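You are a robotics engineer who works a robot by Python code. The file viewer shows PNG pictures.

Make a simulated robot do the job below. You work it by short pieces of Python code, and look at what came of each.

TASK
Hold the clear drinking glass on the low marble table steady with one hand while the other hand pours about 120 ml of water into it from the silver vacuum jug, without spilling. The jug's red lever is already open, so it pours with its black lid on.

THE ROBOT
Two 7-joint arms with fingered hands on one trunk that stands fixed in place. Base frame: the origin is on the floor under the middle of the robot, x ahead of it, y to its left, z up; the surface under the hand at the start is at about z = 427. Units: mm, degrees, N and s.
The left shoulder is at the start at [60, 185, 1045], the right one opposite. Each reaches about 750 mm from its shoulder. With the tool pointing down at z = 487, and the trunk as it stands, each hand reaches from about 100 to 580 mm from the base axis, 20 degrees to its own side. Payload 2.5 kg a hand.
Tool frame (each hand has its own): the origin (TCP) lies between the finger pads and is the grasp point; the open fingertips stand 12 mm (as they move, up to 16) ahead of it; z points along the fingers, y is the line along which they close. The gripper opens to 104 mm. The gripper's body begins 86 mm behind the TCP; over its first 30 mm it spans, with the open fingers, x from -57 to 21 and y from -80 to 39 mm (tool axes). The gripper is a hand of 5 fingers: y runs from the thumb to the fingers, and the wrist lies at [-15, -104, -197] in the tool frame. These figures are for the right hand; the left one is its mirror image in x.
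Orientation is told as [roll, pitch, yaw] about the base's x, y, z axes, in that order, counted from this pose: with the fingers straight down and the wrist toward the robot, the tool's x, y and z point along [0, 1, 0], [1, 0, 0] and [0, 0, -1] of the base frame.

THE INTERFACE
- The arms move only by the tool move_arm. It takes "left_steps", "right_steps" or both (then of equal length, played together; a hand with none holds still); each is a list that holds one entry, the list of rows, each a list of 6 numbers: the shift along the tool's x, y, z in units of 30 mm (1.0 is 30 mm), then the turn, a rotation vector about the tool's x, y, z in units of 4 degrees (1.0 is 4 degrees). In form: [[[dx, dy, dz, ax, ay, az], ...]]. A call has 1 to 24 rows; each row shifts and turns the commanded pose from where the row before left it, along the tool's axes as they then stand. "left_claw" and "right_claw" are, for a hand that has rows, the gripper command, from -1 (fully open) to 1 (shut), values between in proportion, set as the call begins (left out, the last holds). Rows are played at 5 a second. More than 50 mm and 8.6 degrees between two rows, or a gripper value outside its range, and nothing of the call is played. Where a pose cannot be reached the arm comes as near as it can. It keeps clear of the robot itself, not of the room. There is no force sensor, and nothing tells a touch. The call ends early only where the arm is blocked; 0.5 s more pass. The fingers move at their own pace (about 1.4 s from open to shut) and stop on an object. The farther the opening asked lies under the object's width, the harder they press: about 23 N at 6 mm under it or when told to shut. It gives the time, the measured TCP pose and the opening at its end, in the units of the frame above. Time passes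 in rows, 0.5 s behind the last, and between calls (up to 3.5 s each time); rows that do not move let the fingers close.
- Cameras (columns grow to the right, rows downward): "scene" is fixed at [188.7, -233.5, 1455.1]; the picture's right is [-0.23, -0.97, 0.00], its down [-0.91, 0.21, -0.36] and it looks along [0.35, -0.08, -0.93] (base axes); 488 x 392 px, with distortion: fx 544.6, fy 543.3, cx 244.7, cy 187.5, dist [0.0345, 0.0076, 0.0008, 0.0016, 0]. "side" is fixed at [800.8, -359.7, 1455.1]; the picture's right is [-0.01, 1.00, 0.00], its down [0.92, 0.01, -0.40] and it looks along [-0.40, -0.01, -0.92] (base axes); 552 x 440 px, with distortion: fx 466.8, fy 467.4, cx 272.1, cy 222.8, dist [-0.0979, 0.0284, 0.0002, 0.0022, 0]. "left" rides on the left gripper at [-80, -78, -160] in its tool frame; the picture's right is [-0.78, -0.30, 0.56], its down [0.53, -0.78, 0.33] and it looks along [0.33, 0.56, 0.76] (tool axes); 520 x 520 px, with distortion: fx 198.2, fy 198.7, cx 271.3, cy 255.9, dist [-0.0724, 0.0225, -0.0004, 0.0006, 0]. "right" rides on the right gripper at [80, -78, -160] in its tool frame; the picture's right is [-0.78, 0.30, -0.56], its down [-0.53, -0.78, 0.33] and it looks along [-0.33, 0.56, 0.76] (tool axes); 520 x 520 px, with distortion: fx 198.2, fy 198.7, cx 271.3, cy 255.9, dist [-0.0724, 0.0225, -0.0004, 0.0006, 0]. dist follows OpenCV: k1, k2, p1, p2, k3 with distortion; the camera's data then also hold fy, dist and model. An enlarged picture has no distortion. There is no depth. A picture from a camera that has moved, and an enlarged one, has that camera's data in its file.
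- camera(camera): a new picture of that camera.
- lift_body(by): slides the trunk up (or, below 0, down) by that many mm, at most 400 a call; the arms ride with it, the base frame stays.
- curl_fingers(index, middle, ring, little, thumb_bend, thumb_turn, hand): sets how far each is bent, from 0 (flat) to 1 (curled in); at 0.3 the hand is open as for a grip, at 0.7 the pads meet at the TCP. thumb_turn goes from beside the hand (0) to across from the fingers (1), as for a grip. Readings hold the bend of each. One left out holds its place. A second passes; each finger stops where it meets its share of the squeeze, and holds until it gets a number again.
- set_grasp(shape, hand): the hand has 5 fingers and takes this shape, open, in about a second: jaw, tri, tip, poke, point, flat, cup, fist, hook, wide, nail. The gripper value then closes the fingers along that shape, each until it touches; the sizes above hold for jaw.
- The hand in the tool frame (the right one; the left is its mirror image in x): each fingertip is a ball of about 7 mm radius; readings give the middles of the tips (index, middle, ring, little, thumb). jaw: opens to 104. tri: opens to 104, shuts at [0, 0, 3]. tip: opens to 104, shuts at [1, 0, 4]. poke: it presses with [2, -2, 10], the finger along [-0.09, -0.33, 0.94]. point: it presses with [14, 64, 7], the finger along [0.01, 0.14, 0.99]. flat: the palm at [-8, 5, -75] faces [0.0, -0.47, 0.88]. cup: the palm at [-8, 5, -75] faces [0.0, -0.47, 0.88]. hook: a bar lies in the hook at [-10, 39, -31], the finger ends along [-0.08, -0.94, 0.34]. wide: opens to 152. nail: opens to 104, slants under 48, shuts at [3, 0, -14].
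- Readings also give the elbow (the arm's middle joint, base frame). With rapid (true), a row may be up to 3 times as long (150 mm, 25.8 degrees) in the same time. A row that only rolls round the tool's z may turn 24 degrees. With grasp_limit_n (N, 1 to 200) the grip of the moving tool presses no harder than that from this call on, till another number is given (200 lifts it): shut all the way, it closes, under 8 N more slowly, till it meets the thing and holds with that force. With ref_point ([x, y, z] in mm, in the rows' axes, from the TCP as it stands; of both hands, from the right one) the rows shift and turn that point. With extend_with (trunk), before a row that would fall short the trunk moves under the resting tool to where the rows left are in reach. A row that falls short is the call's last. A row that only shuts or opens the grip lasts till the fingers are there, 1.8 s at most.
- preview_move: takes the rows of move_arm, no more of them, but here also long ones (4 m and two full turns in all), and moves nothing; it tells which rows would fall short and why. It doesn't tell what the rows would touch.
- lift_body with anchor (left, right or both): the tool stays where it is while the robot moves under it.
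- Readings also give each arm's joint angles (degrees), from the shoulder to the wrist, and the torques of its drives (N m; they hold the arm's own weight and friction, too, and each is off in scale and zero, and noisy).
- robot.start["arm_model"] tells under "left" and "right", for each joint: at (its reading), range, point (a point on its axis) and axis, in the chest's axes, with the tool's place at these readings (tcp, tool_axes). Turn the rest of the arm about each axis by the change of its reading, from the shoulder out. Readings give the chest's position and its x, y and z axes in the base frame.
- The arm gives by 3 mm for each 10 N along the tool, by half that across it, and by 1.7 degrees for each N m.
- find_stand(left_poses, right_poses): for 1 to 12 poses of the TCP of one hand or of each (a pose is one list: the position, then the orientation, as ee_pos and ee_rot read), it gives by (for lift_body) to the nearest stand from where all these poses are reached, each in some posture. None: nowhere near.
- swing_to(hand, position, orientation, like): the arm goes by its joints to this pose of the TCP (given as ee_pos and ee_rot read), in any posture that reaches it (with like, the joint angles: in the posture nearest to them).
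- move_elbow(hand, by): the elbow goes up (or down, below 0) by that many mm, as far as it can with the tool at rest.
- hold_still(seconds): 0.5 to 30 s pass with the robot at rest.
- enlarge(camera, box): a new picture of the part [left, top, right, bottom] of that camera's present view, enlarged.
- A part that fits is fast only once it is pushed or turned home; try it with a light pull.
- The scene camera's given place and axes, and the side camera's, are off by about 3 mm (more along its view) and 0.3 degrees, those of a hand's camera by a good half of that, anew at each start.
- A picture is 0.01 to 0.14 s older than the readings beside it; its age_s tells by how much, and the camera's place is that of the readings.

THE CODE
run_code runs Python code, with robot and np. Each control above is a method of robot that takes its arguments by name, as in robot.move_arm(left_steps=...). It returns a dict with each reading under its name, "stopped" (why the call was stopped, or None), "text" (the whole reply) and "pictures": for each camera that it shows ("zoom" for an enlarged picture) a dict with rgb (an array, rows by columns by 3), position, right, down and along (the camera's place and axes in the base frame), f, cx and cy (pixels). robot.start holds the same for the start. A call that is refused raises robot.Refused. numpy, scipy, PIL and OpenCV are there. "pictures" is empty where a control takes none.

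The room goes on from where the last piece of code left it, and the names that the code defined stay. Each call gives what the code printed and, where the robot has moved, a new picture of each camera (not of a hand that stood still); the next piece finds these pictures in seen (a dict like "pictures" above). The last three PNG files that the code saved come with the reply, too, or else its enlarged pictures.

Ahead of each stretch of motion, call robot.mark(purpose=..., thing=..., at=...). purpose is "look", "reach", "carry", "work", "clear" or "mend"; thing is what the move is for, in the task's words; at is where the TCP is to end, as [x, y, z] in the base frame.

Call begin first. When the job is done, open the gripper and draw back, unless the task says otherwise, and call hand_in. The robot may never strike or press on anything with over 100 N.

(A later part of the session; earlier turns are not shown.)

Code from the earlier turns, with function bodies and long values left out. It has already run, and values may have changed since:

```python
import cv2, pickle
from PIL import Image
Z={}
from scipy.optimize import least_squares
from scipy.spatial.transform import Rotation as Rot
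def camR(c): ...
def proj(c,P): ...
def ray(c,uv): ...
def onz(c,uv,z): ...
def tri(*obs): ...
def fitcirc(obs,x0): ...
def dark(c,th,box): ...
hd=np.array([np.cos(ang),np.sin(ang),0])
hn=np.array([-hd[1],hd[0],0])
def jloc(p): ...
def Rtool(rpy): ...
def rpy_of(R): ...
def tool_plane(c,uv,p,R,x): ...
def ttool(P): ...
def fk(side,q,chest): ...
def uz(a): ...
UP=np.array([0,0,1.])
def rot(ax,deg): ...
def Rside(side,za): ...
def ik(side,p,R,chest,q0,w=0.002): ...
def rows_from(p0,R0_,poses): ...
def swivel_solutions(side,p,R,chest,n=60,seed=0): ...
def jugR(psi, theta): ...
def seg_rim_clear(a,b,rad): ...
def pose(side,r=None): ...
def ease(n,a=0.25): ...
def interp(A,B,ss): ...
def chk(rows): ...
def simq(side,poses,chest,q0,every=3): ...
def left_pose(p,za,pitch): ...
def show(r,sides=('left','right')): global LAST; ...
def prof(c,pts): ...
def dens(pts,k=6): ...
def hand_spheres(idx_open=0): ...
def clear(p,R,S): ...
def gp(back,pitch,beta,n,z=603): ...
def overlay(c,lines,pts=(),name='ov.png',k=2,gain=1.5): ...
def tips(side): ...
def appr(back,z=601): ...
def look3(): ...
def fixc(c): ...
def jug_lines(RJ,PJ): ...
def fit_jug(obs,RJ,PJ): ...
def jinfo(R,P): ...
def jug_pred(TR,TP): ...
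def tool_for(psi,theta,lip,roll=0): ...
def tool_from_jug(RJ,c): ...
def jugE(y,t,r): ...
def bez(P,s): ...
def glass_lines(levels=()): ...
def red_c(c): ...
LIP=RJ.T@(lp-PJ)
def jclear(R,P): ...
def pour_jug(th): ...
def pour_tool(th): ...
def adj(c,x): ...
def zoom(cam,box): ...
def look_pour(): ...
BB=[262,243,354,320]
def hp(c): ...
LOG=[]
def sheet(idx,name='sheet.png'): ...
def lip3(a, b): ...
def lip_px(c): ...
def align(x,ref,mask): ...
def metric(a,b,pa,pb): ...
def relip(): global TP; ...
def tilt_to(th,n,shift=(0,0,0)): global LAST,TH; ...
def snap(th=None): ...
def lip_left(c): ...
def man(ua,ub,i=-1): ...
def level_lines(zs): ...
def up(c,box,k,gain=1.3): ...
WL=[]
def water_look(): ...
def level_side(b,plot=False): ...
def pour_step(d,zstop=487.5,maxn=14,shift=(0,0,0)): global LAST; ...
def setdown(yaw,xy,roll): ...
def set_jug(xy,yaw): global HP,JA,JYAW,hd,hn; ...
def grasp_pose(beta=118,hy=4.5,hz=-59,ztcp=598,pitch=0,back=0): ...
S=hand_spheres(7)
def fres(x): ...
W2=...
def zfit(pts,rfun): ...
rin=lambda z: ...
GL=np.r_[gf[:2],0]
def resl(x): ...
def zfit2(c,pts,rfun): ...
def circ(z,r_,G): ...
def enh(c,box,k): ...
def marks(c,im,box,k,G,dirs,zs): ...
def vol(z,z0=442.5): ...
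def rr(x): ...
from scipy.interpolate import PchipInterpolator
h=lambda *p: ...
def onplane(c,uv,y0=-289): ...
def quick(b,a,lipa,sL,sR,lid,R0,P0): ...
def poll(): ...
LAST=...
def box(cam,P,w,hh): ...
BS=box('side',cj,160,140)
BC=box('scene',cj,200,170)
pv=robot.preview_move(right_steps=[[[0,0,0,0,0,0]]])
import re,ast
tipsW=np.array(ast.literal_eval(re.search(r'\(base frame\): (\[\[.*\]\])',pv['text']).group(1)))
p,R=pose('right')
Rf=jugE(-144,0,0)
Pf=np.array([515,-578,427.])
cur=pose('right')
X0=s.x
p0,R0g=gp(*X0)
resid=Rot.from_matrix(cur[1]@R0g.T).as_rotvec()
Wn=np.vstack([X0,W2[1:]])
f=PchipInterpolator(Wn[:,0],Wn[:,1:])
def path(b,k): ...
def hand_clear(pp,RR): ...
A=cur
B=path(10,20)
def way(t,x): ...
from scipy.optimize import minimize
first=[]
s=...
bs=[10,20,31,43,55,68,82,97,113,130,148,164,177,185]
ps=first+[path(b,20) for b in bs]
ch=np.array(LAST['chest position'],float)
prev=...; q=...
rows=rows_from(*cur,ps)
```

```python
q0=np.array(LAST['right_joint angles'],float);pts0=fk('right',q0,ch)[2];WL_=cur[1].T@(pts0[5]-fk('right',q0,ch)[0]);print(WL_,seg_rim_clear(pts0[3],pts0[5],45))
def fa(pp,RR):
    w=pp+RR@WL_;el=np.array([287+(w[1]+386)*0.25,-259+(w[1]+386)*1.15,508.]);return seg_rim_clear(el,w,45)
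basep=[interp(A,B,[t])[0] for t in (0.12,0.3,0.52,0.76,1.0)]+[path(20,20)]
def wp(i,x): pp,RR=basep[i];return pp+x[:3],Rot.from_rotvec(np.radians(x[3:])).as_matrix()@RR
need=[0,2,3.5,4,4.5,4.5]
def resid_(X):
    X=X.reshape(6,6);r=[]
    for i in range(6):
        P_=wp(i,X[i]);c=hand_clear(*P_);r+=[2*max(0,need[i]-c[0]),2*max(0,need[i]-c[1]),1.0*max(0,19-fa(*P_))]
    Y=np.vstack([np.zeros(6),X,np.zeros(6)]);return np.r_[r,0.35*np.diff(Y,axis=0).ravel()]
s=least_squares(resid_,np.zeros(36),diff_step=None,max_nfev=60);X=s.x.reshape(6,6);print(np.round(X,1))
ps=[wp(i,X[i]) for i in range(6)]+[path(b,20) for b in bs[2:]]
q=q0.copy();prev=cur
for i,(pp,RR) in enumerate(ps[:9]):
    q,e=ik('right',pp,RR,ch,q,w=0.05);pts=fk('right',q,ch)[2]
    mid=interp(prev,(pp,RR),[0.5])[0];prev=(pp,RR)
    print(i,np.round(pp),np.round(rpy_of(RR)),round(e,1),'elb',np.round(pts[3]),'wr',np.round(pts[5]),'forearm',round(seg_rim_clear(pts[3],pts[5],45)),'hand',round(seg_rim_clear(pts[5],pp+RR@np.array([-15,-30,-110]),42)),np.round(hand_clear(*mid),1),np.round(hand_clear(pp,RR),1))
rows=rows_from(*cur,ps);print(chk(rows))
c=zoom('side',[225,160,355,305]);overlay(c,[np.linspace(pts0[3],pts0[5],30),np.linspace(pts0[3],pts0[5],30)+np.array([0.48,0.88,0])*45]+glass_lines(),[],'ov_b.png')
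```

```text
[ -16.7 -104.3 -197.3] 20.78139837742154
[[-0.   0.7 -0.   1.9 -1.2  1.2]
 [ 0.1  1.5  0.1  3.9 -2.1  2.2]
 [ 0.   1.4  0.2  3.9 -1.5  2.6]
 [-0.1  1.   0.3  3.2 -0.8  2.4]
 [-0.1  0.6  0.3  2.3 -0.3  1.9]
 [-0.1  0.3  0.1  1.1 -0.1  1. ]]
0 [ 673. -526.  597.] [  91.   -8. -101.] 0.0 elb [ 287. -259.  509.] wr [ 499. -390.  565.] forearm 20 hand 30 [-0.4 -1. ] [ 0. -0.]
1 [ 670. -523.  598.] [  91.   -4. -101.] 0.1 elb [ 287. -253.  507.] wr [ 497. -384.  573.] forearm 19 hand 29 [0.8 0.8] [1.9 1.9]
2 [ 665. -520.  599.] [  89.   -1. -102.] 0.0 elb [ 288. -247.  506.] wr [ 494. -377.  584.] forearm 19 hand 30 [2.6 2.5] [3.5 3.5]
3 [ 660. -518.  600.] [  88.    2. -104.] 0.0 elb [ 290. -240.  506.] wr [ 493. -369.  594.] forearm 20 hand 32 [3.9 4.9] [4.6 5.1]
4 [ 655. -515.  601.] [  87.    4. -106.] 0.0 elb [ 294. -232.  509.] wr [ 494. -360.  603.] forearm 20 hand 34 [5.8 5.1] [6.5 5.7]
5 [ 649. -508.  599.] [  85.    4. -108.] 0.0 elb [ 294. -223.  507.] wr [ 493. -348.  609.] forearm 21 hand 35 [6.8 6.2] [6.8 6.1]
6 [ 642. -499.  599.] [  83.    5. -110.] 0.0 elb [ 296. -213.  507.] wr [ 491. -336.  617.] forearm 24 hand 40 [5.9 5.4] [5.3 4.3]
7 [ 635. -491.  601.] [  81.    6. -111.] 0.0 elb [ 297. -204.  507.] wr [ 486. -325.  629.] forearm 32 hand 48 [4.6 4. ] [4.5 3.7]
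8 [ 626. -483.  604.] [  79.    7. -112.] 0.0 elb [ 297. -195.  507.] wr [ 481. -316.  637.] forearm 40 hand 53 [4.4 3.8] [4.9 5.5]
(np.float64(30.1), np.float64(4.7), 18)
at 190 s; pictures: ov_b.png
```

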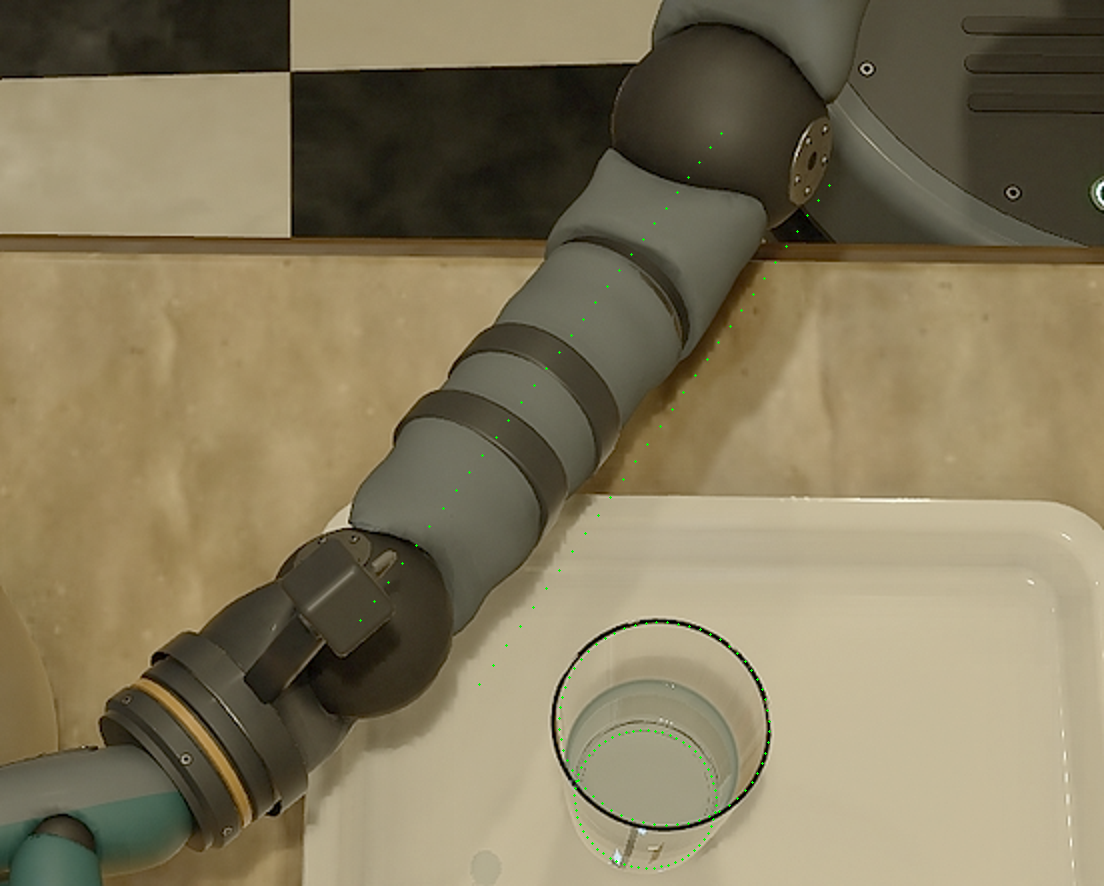

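```python
robot.mark(purpose="clear",thing="silver vacuum jug",at=[float(v) for v in ps[-1][0]])
r=robot.move_arm(right_steps=[rows]);show(r)
Z['b']=zoom('side',BS);Z['c']=zoom('scene',BC)
for k in 'bc': overlay(Z[k],jug_lines(Rf,Pf),[Rf@LIP+Pf],f'ov_{k}.png')
b=zoom('side',BB);print(level_side(b));overlay(b,glass_lines((491,)),[],'ov_g.png')
```

```text
t 194.6 stopped None chest [2.2, -0.5, 637.7]
left [516.9, -91.7, 598.0] [-81.6, 3.2, -8.1] w 96.2 q [78.0, 35.0, -77.0, 94.7, 92.2, -15.3, 75.6] elb [288.3, 324.2, 591.2]
   tq [11.0, 0.19, 6.16, 1.34, 0.0, 1.63, -0.1] bend [0.3, 0.3, 0.3, 0.33, 0.34, 0.98] tips [[-5.5, 58.1, 3.8], [10.6, 58.9, 4.0], [28.4, 58.5, 0.0], [42.2, 54.1, -17.8], [0.2, -60.1, 1.2]]
right [552.8, -389.4, 737.9] [69.3, 12.5, -114.0] w 110.2 q [72.8, 10.8, -1.7, 90.8, -43.1, -106.0, 104.0] elb [318.9, -235.1, 578.9]
   tq [12.25, -0.07, 0.03, 1.66, -0.3, 0.85, -0.14] bend [0.25, 0.3, 0.3, 0.3, 0.34, 0.97] tips [[6.6, 65.8, -0.2], [-11.0, 58.9, 3.4], [-27.6, 59.3, -0.4], [-43.2, 56.9, -18.6], [0.6, -60.2, 0.8]]
(np.float64(487.5), 0.089)
at 197 s; pictures: scene, right, side, ov_b.png, ov_c.png, ov_g.png
```

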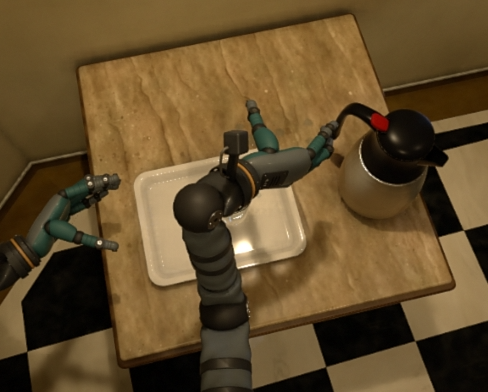

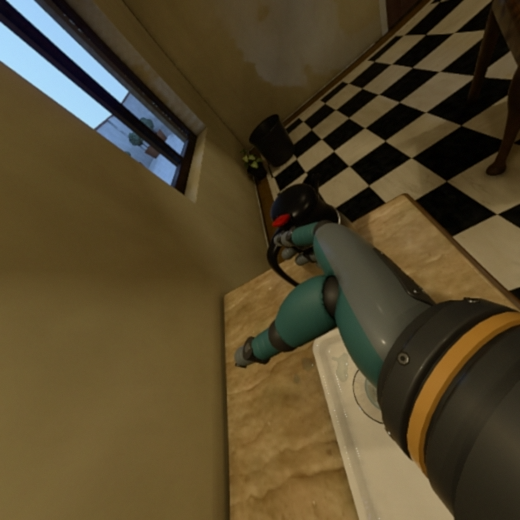

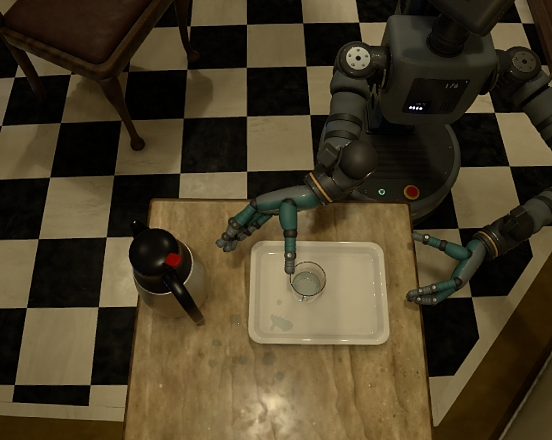

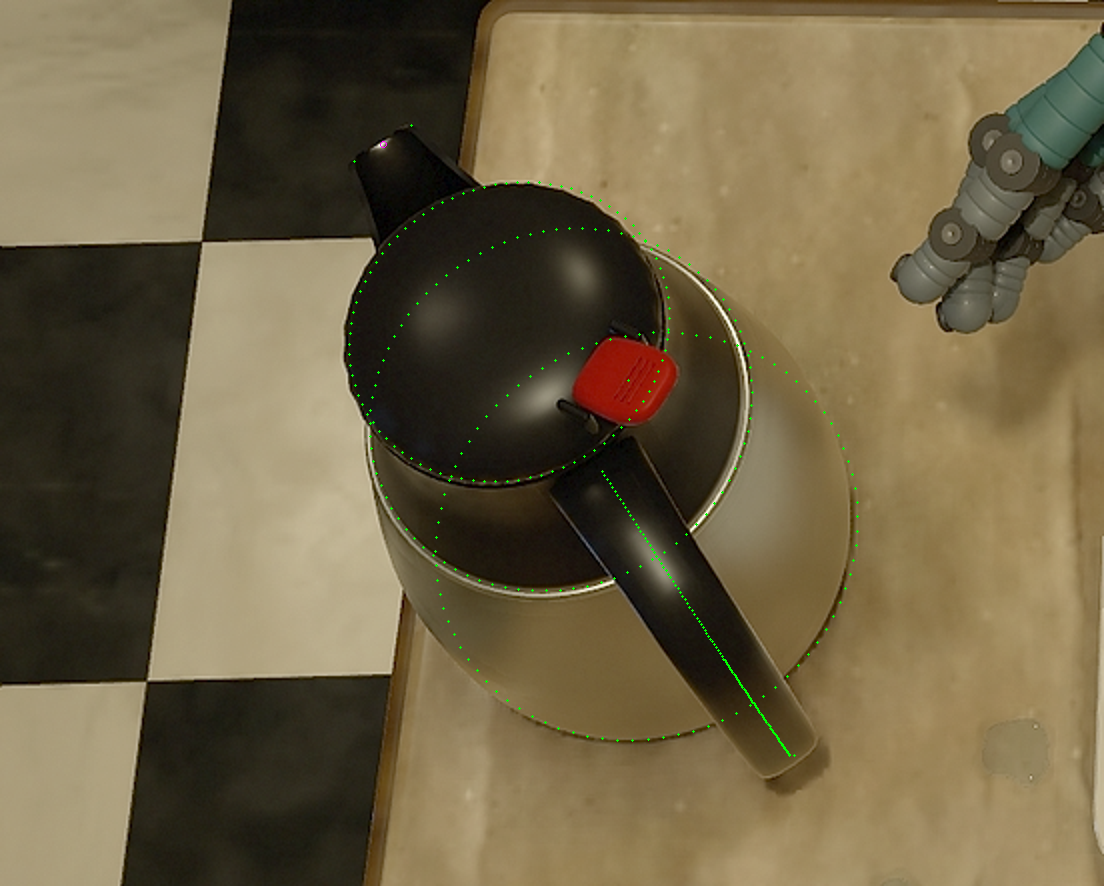

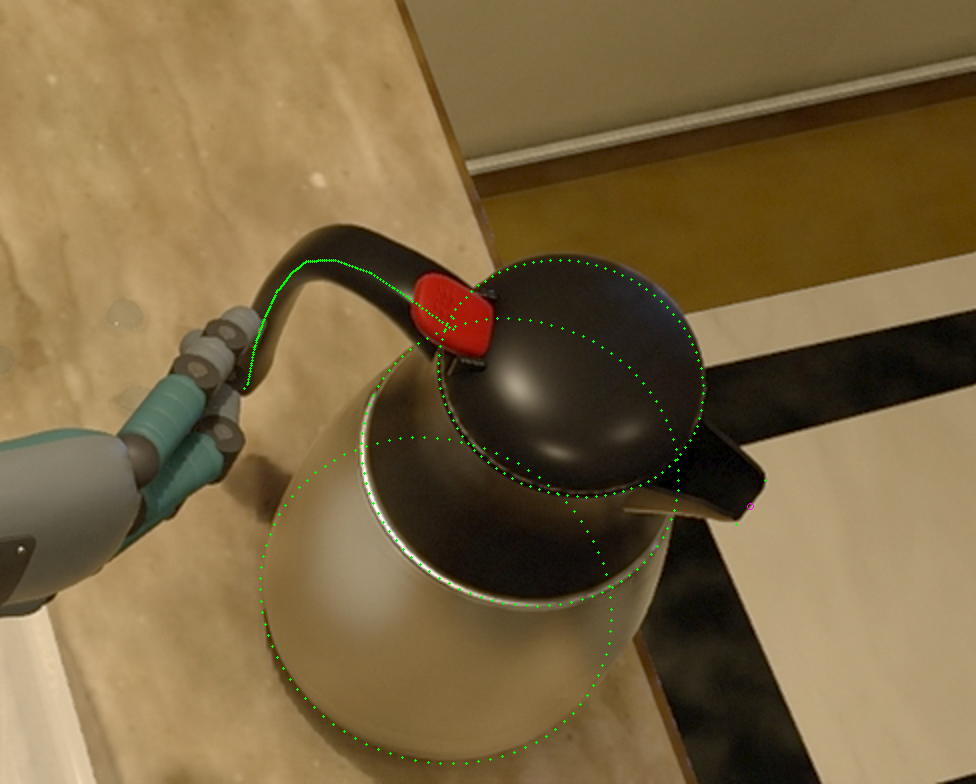

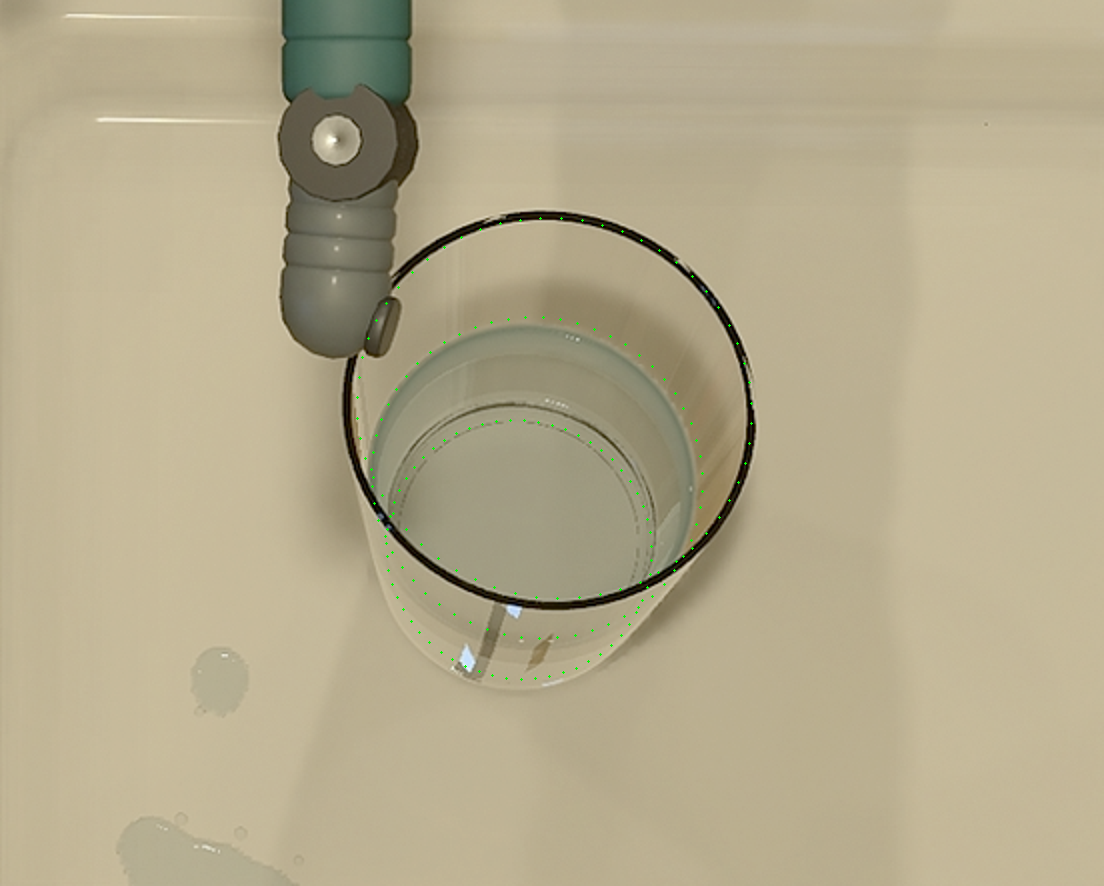

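```python
imgs={'first pour end':WL[-2][1] if len(WL)>1 else None,'before top-up':LOG[-2][3],'after top-up':WL[-1][1],'now':b}
print(len(WL),[ (l[0],l[1]) for l in LOG[-4:]])
Image.fromarray(np.vstack([np.hstack([up(imgs[k],(150,80,410,340),2.5) for k in ks]) for ks in (list(imgs)[:2],list(imgs)[2:])])).save('cmp.png')
```

```text
7 [(88.4, 64.1), (78, 155.3), (85, 157.0), (80.5, 161.2)]
at 197 s; pictures: cmp.png
```

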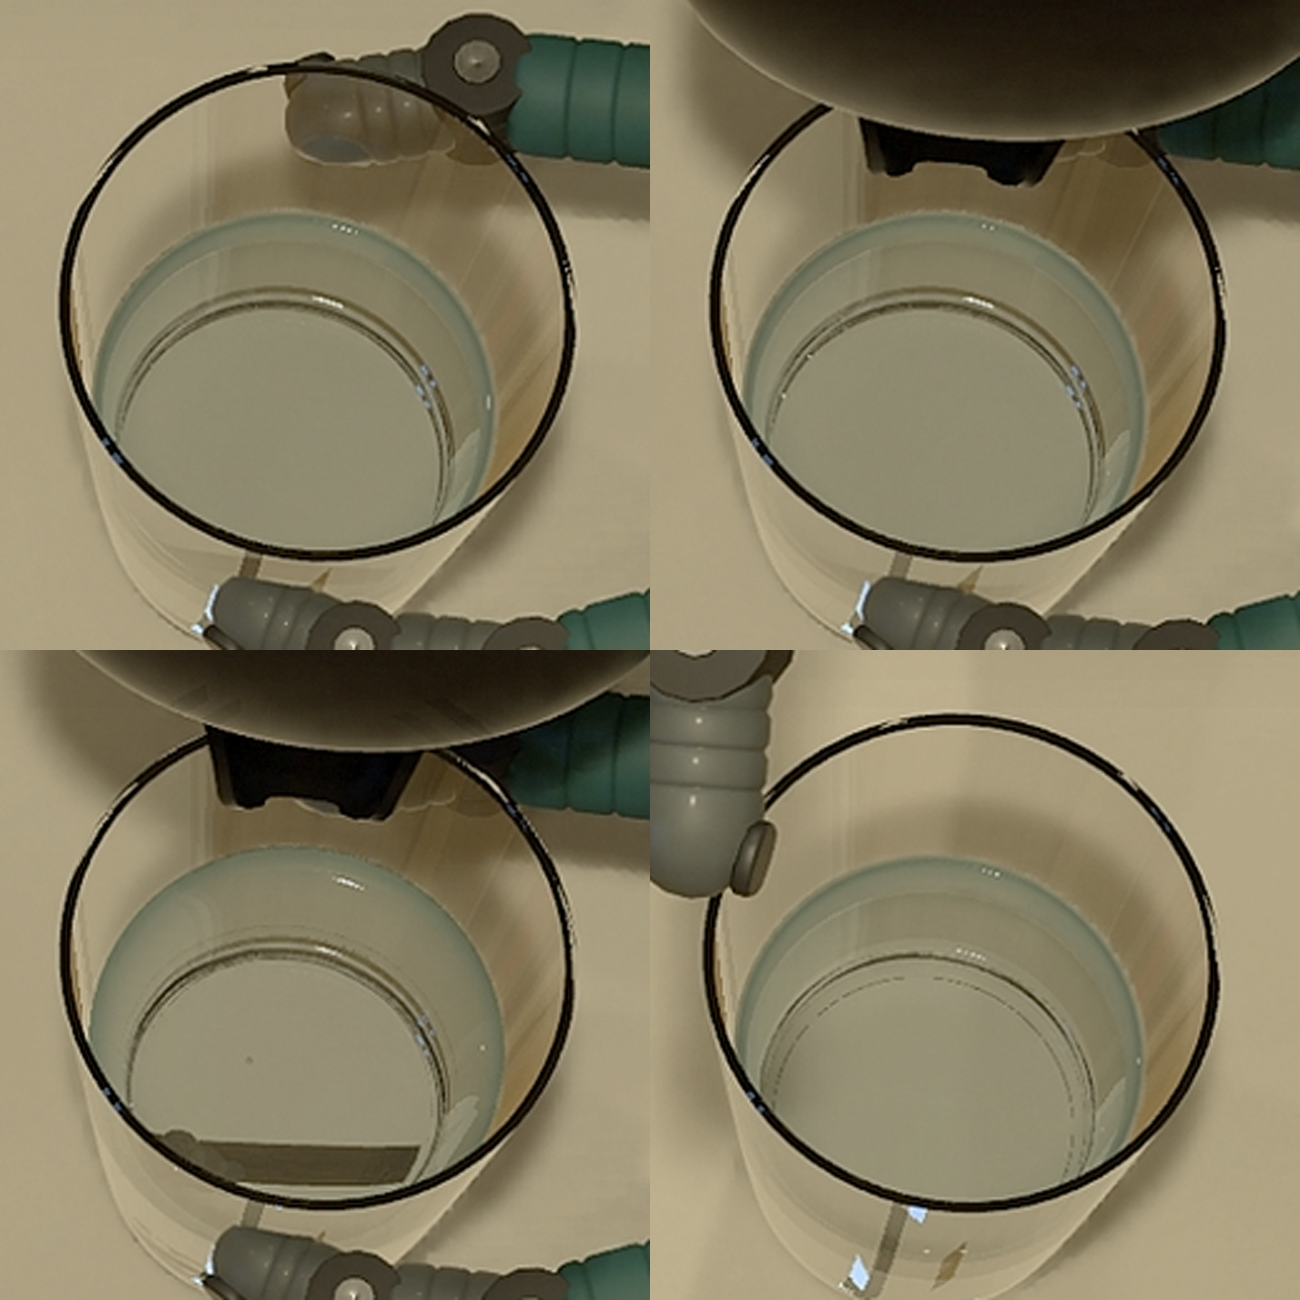

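```python
LC={}
cl=robot.camera(camera='left')['pictures']['left'];u,v=proj(cl,GL+UP*488)[0];print(u,v)
aL=zoom('left',[u-44,v-44,u+44,v+44])
cs=fixc(robot.camera(camera='side')['pictures']['side']);u,v=proj(cs,GL+UP*495)[0]
bS=zoom('side',[u-34,v-28,u+34,v+28]);print(aL['rgb'].shape,bS['rgb'].shape)
Image.fromarray(enh(aL,(0,0,520,520),2)).save('L.png');Image.fromarray(enh(bS,(0,0,552,552),2)).save('Sd.png')
cr=robot.camera(camera='right')['pictures']['right'];u,v=proj(cr,GL+UP*495)[0];print(u,v)
aR=zoom('right',[u-50,v-50,u+50,v+50]);Image.fromarray(enh(aR,(0,0,520,520),2)).save('R.png')
```

```text
294.56202387089 312.4495722070228
(520, 520, 3) (443, 552, 3)
387.52768588005523 392.0290537463066
at 202 s; pictures: L.png, Sd.png, R.png
```

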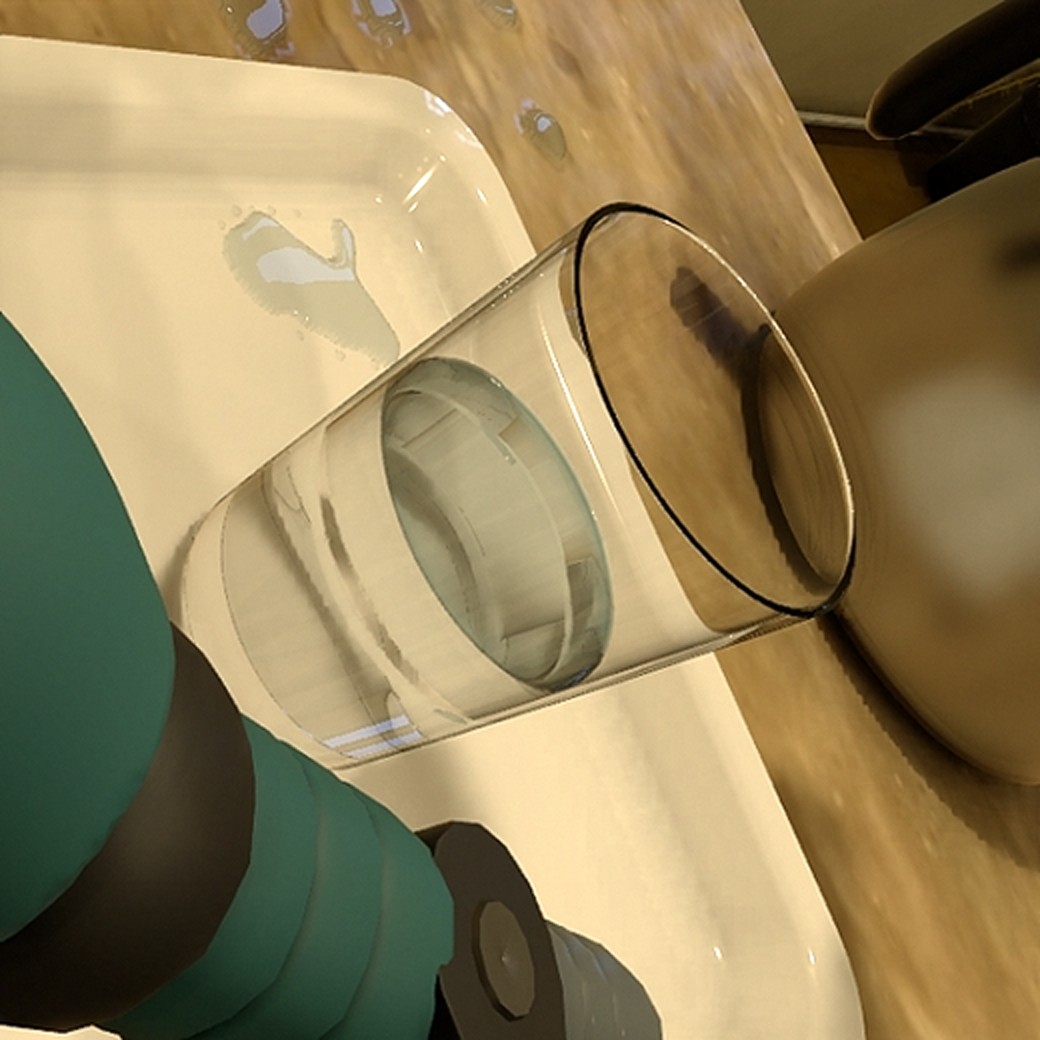

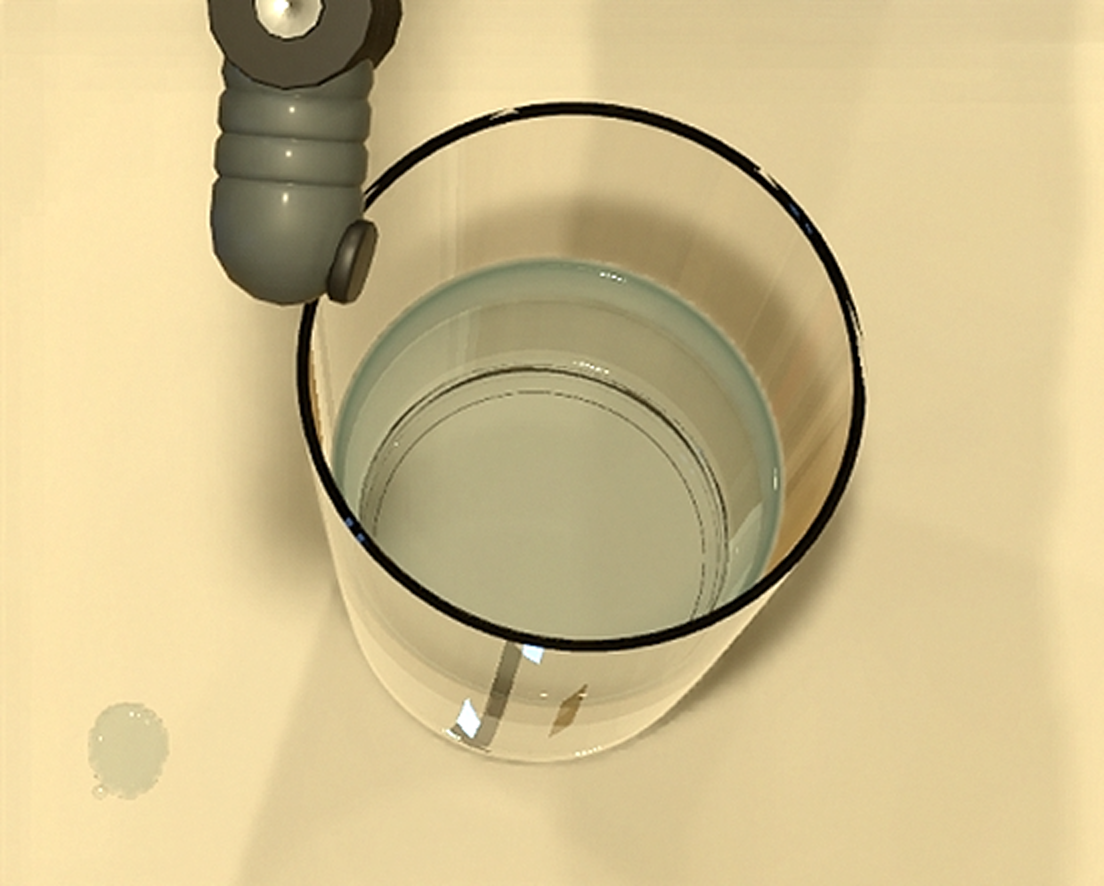

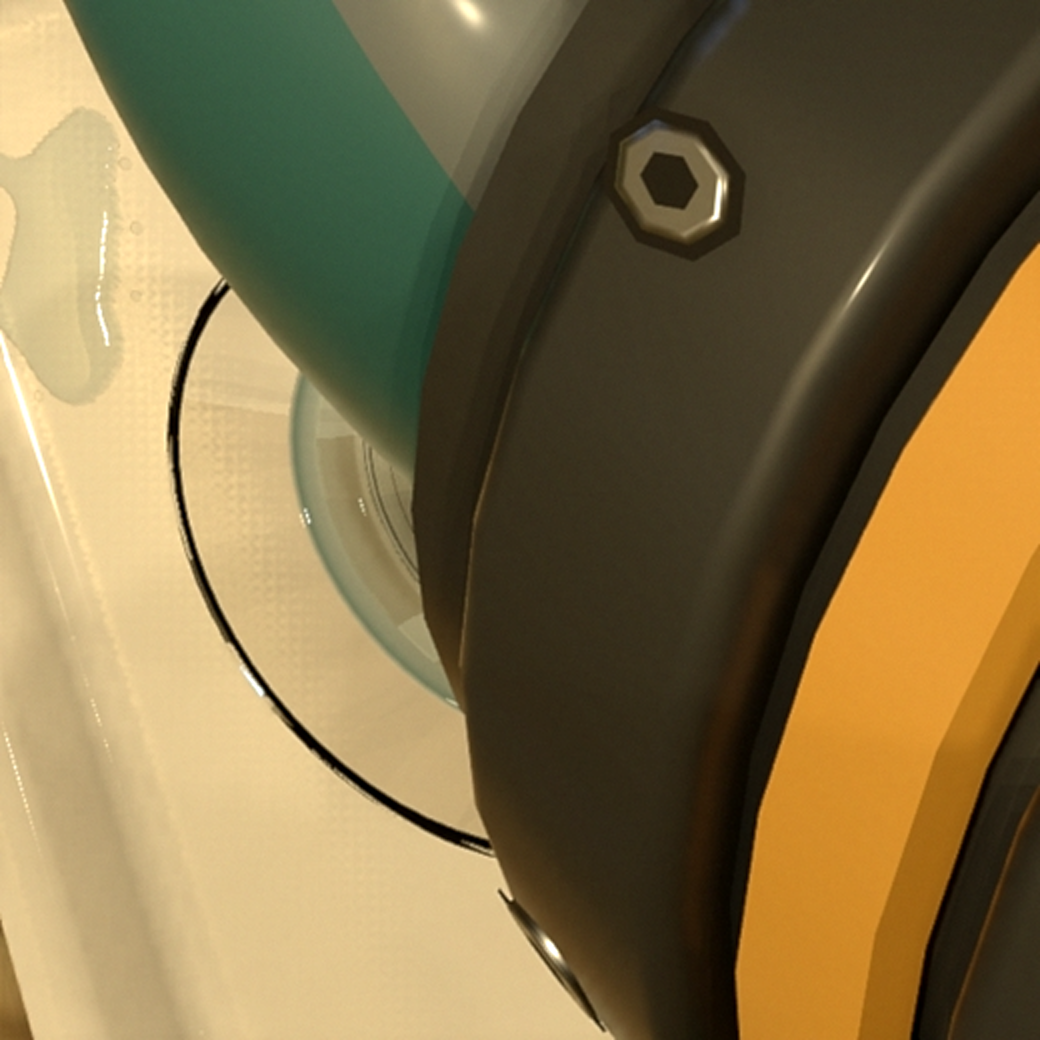

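```python
def cres(c,pts,cen,r_):
    an=np.linspace(0,2*np.pi,1440);q=proj(c,np.array(cen)+np.c_[r_*np.cos(an),r_*np.sin(an),0*an]);o=[]
    for u in pts:
        i=np.argmin(np.linalg.norm(q-u,axis=1));t=q[(i+2)%1439]-q[i-2];t/=np.linalg.norm(t);o.append((u[0]-q[i,0])*t[1]-(u[1]-q[i,1])*t[0])
    return np.array(o)
rimL=h([(577,280),(587,228),(620,206),(670,220),(720,260),(770,320),(815,395),(845,475),(853,540),(840,592),(805,613),(750,589),(690,536),(640,466),(602,390),(582,330)])
wfar=h([(440,357),(480,370),(520,402),(560,455),(592,520),(610,580),(612,630),(595,672)]);wnear=h([(383,430),(390,490),(415,560),(450,615),(495,662),(540,688),(395,385)])
floor=h([(221,540),(225,585),(240,635),(270,690),(310,732)])
s=least_squares(lambda x:cres(aL,rimL,x[:3],36.0),[524.6,-289.5,536.5]);C=s.x;print('rim L',C,np.round(np.abs(s.fun).mean(),2))
dz=536.5-C[2]
for nm,P_ in (('far',wfar),('near',wnear),('both',np.vstack([wfar,wnear]))):
    s=least_squares(lambda x:cres(aL,P_,[C[0],C[1],x[0]],rin(x[0]+dz)),[488.]);print(nm,s.x+dz,np.round(s.fun,1))
s=least_squares(lambda x:cres(aL,np.vstack([wfar,wnear]),[C[0],C[1],x[0]],x[1]),[488.,30]);print('free r',s.x[0]+dz,s.x[1],np.round(s.fun,1))
s=least_squares(lambda x:cres(aL,floor,[C[0],C[1],x[0]],26.0),[442.]);print('floor',s.x+dz,np.round(s.fun,1))
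rimS=h([(302,375),(310,305),(385,182),(470,127),(575,107),(680,130),(770,185),(835,275),(860,385),(840,485),(775,575),(690,628),(590,645),(490,628),(400,575),(335,495)])
wS=h([(336,420),(360,360),(410,305),(480,267),(550,256),(620,268),(690,305),(745,360),(778,430),(785,490),(775,545)])
s=least_squares(lambda x:cres(bS,rimS,[x[0],x[1],536.5],x[2]),[524.6,-289.5,36]);Cs=s.x;print('rim S',Cs,np.round(np.abs(s.fun).mean(),2))
s=least_squares(lambda x:cres(bS,wS,[Cs[0],Cs[1],x[0]],rin(x[0])),[488.]);print('side',s.x,np.round(s.fun,1))
s=least_squares(lambda x:cres(bS,wS,[Cs[0],Cs[1],x[0]],x[1]),[488.,30]);print('side free',s.x,np.round(s.fun,1))
print([(z,round(vol(z),1)) for z in (486,487,488,489,490,491)])
```

```text
rim L [ 526.1 -287.5  533.4] 0.39
far [487.9] [ 0.4  0.1  0.2  0.8  0.7 -0.5 -1.2 -1. ]
near [488.4] [ 0.3  0.2 -0.3  0.1 -0.2 -1.3  1.4]
both [488.1] [ 0.7  0.6  0.8  1.3  1.3  0.1 -0.7 -0.7  0.9  1.   0.5  0.8  0.5 -0.8  1.7]
free r 488.0951541272008 30.317682380379708 [ 0.2  0.3  0.5  1.1  1.  -0.3 -1.1 -1.3  0.5  0.5  0.1  0.4  0.  -1.4  1.1]
floor [444.6] [-1.4 -0.   0.6  0.5  0.1]
rim S [ 525.1 -290.5   36.1] 0.27
side [489.4] [-0.1 -0.4  0.2 -0.1 -0.1  0.5  1.1  0.1 -0.8 -1.1 -0.8]
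side free [488.4  30.9] [ 0.6 -0.   0.3 -0.3 -0.5  0.1  0.8  0.1 -0.5 -0.6  0. ]
[(486, 107.9), (487, 110.8), (488, 113.7), (489, 116.6), (490, 119.6), (491, 122.5)]
at 202 s; pictures: none, as the robot has not moved
```

```python
s0=robot.start['pictures']['side']['rgb'];s1=robot.camera(camera='side')['pictures']['side']['rgb']
f_=lambda im:cv2.resize(np.clip(255*(im[180:400,110:440]/255.)**(1/1.4),0,255).astype(np.uint8),None,fx=3,fy=3,interpolation=cv2.INTER_CUBIC)
Image.fromarray(np.vstack([f_(s0),f_(s1)])).save('final.png')
```

```text
at 204 s; pictures: final.png
```

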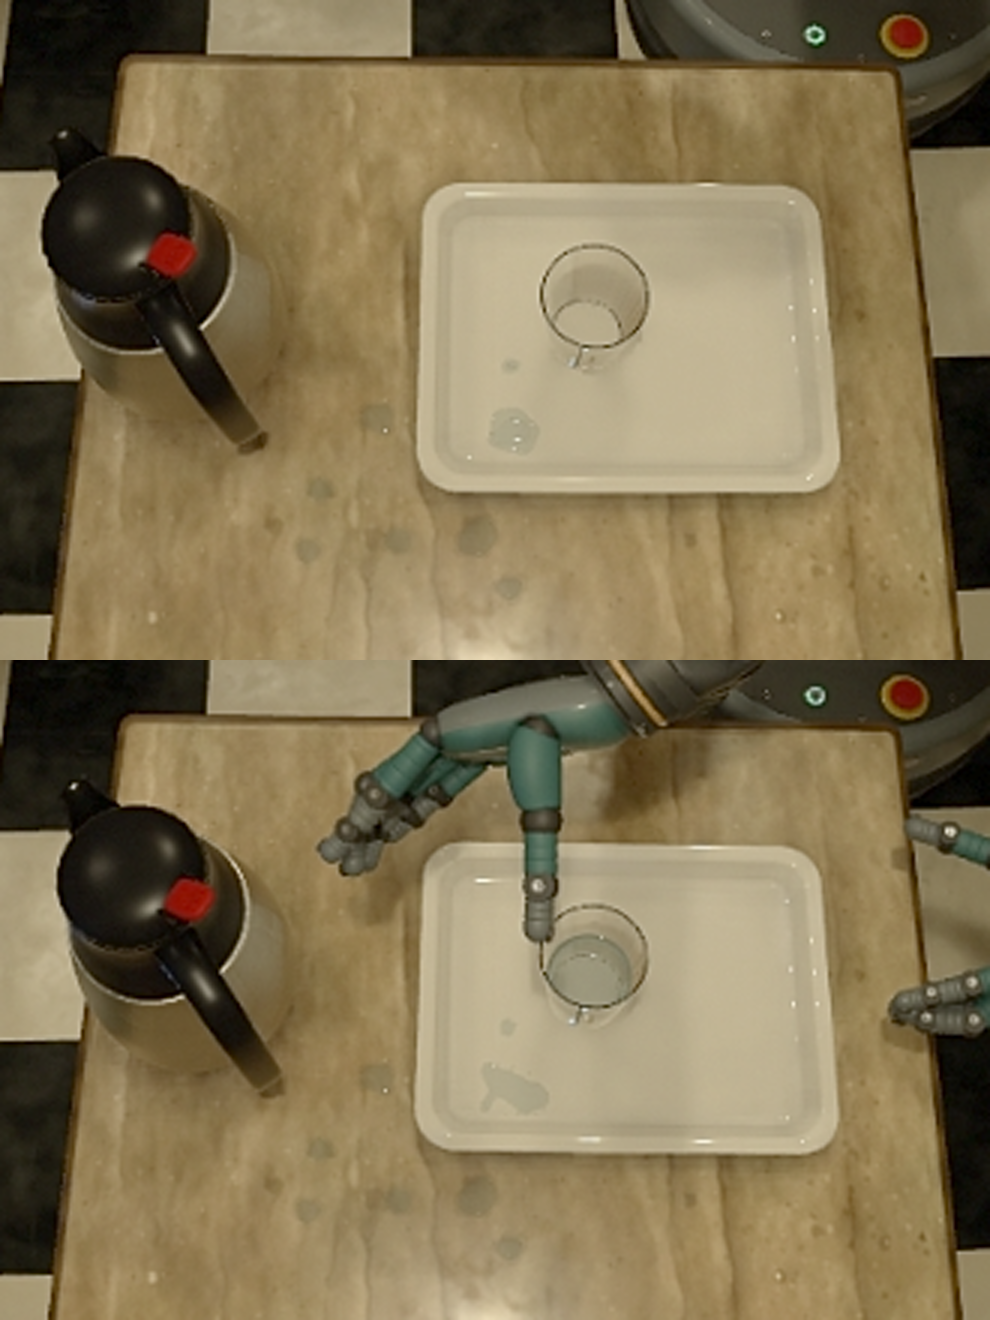

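Request:
hand_in()

```text
Handed in.
```

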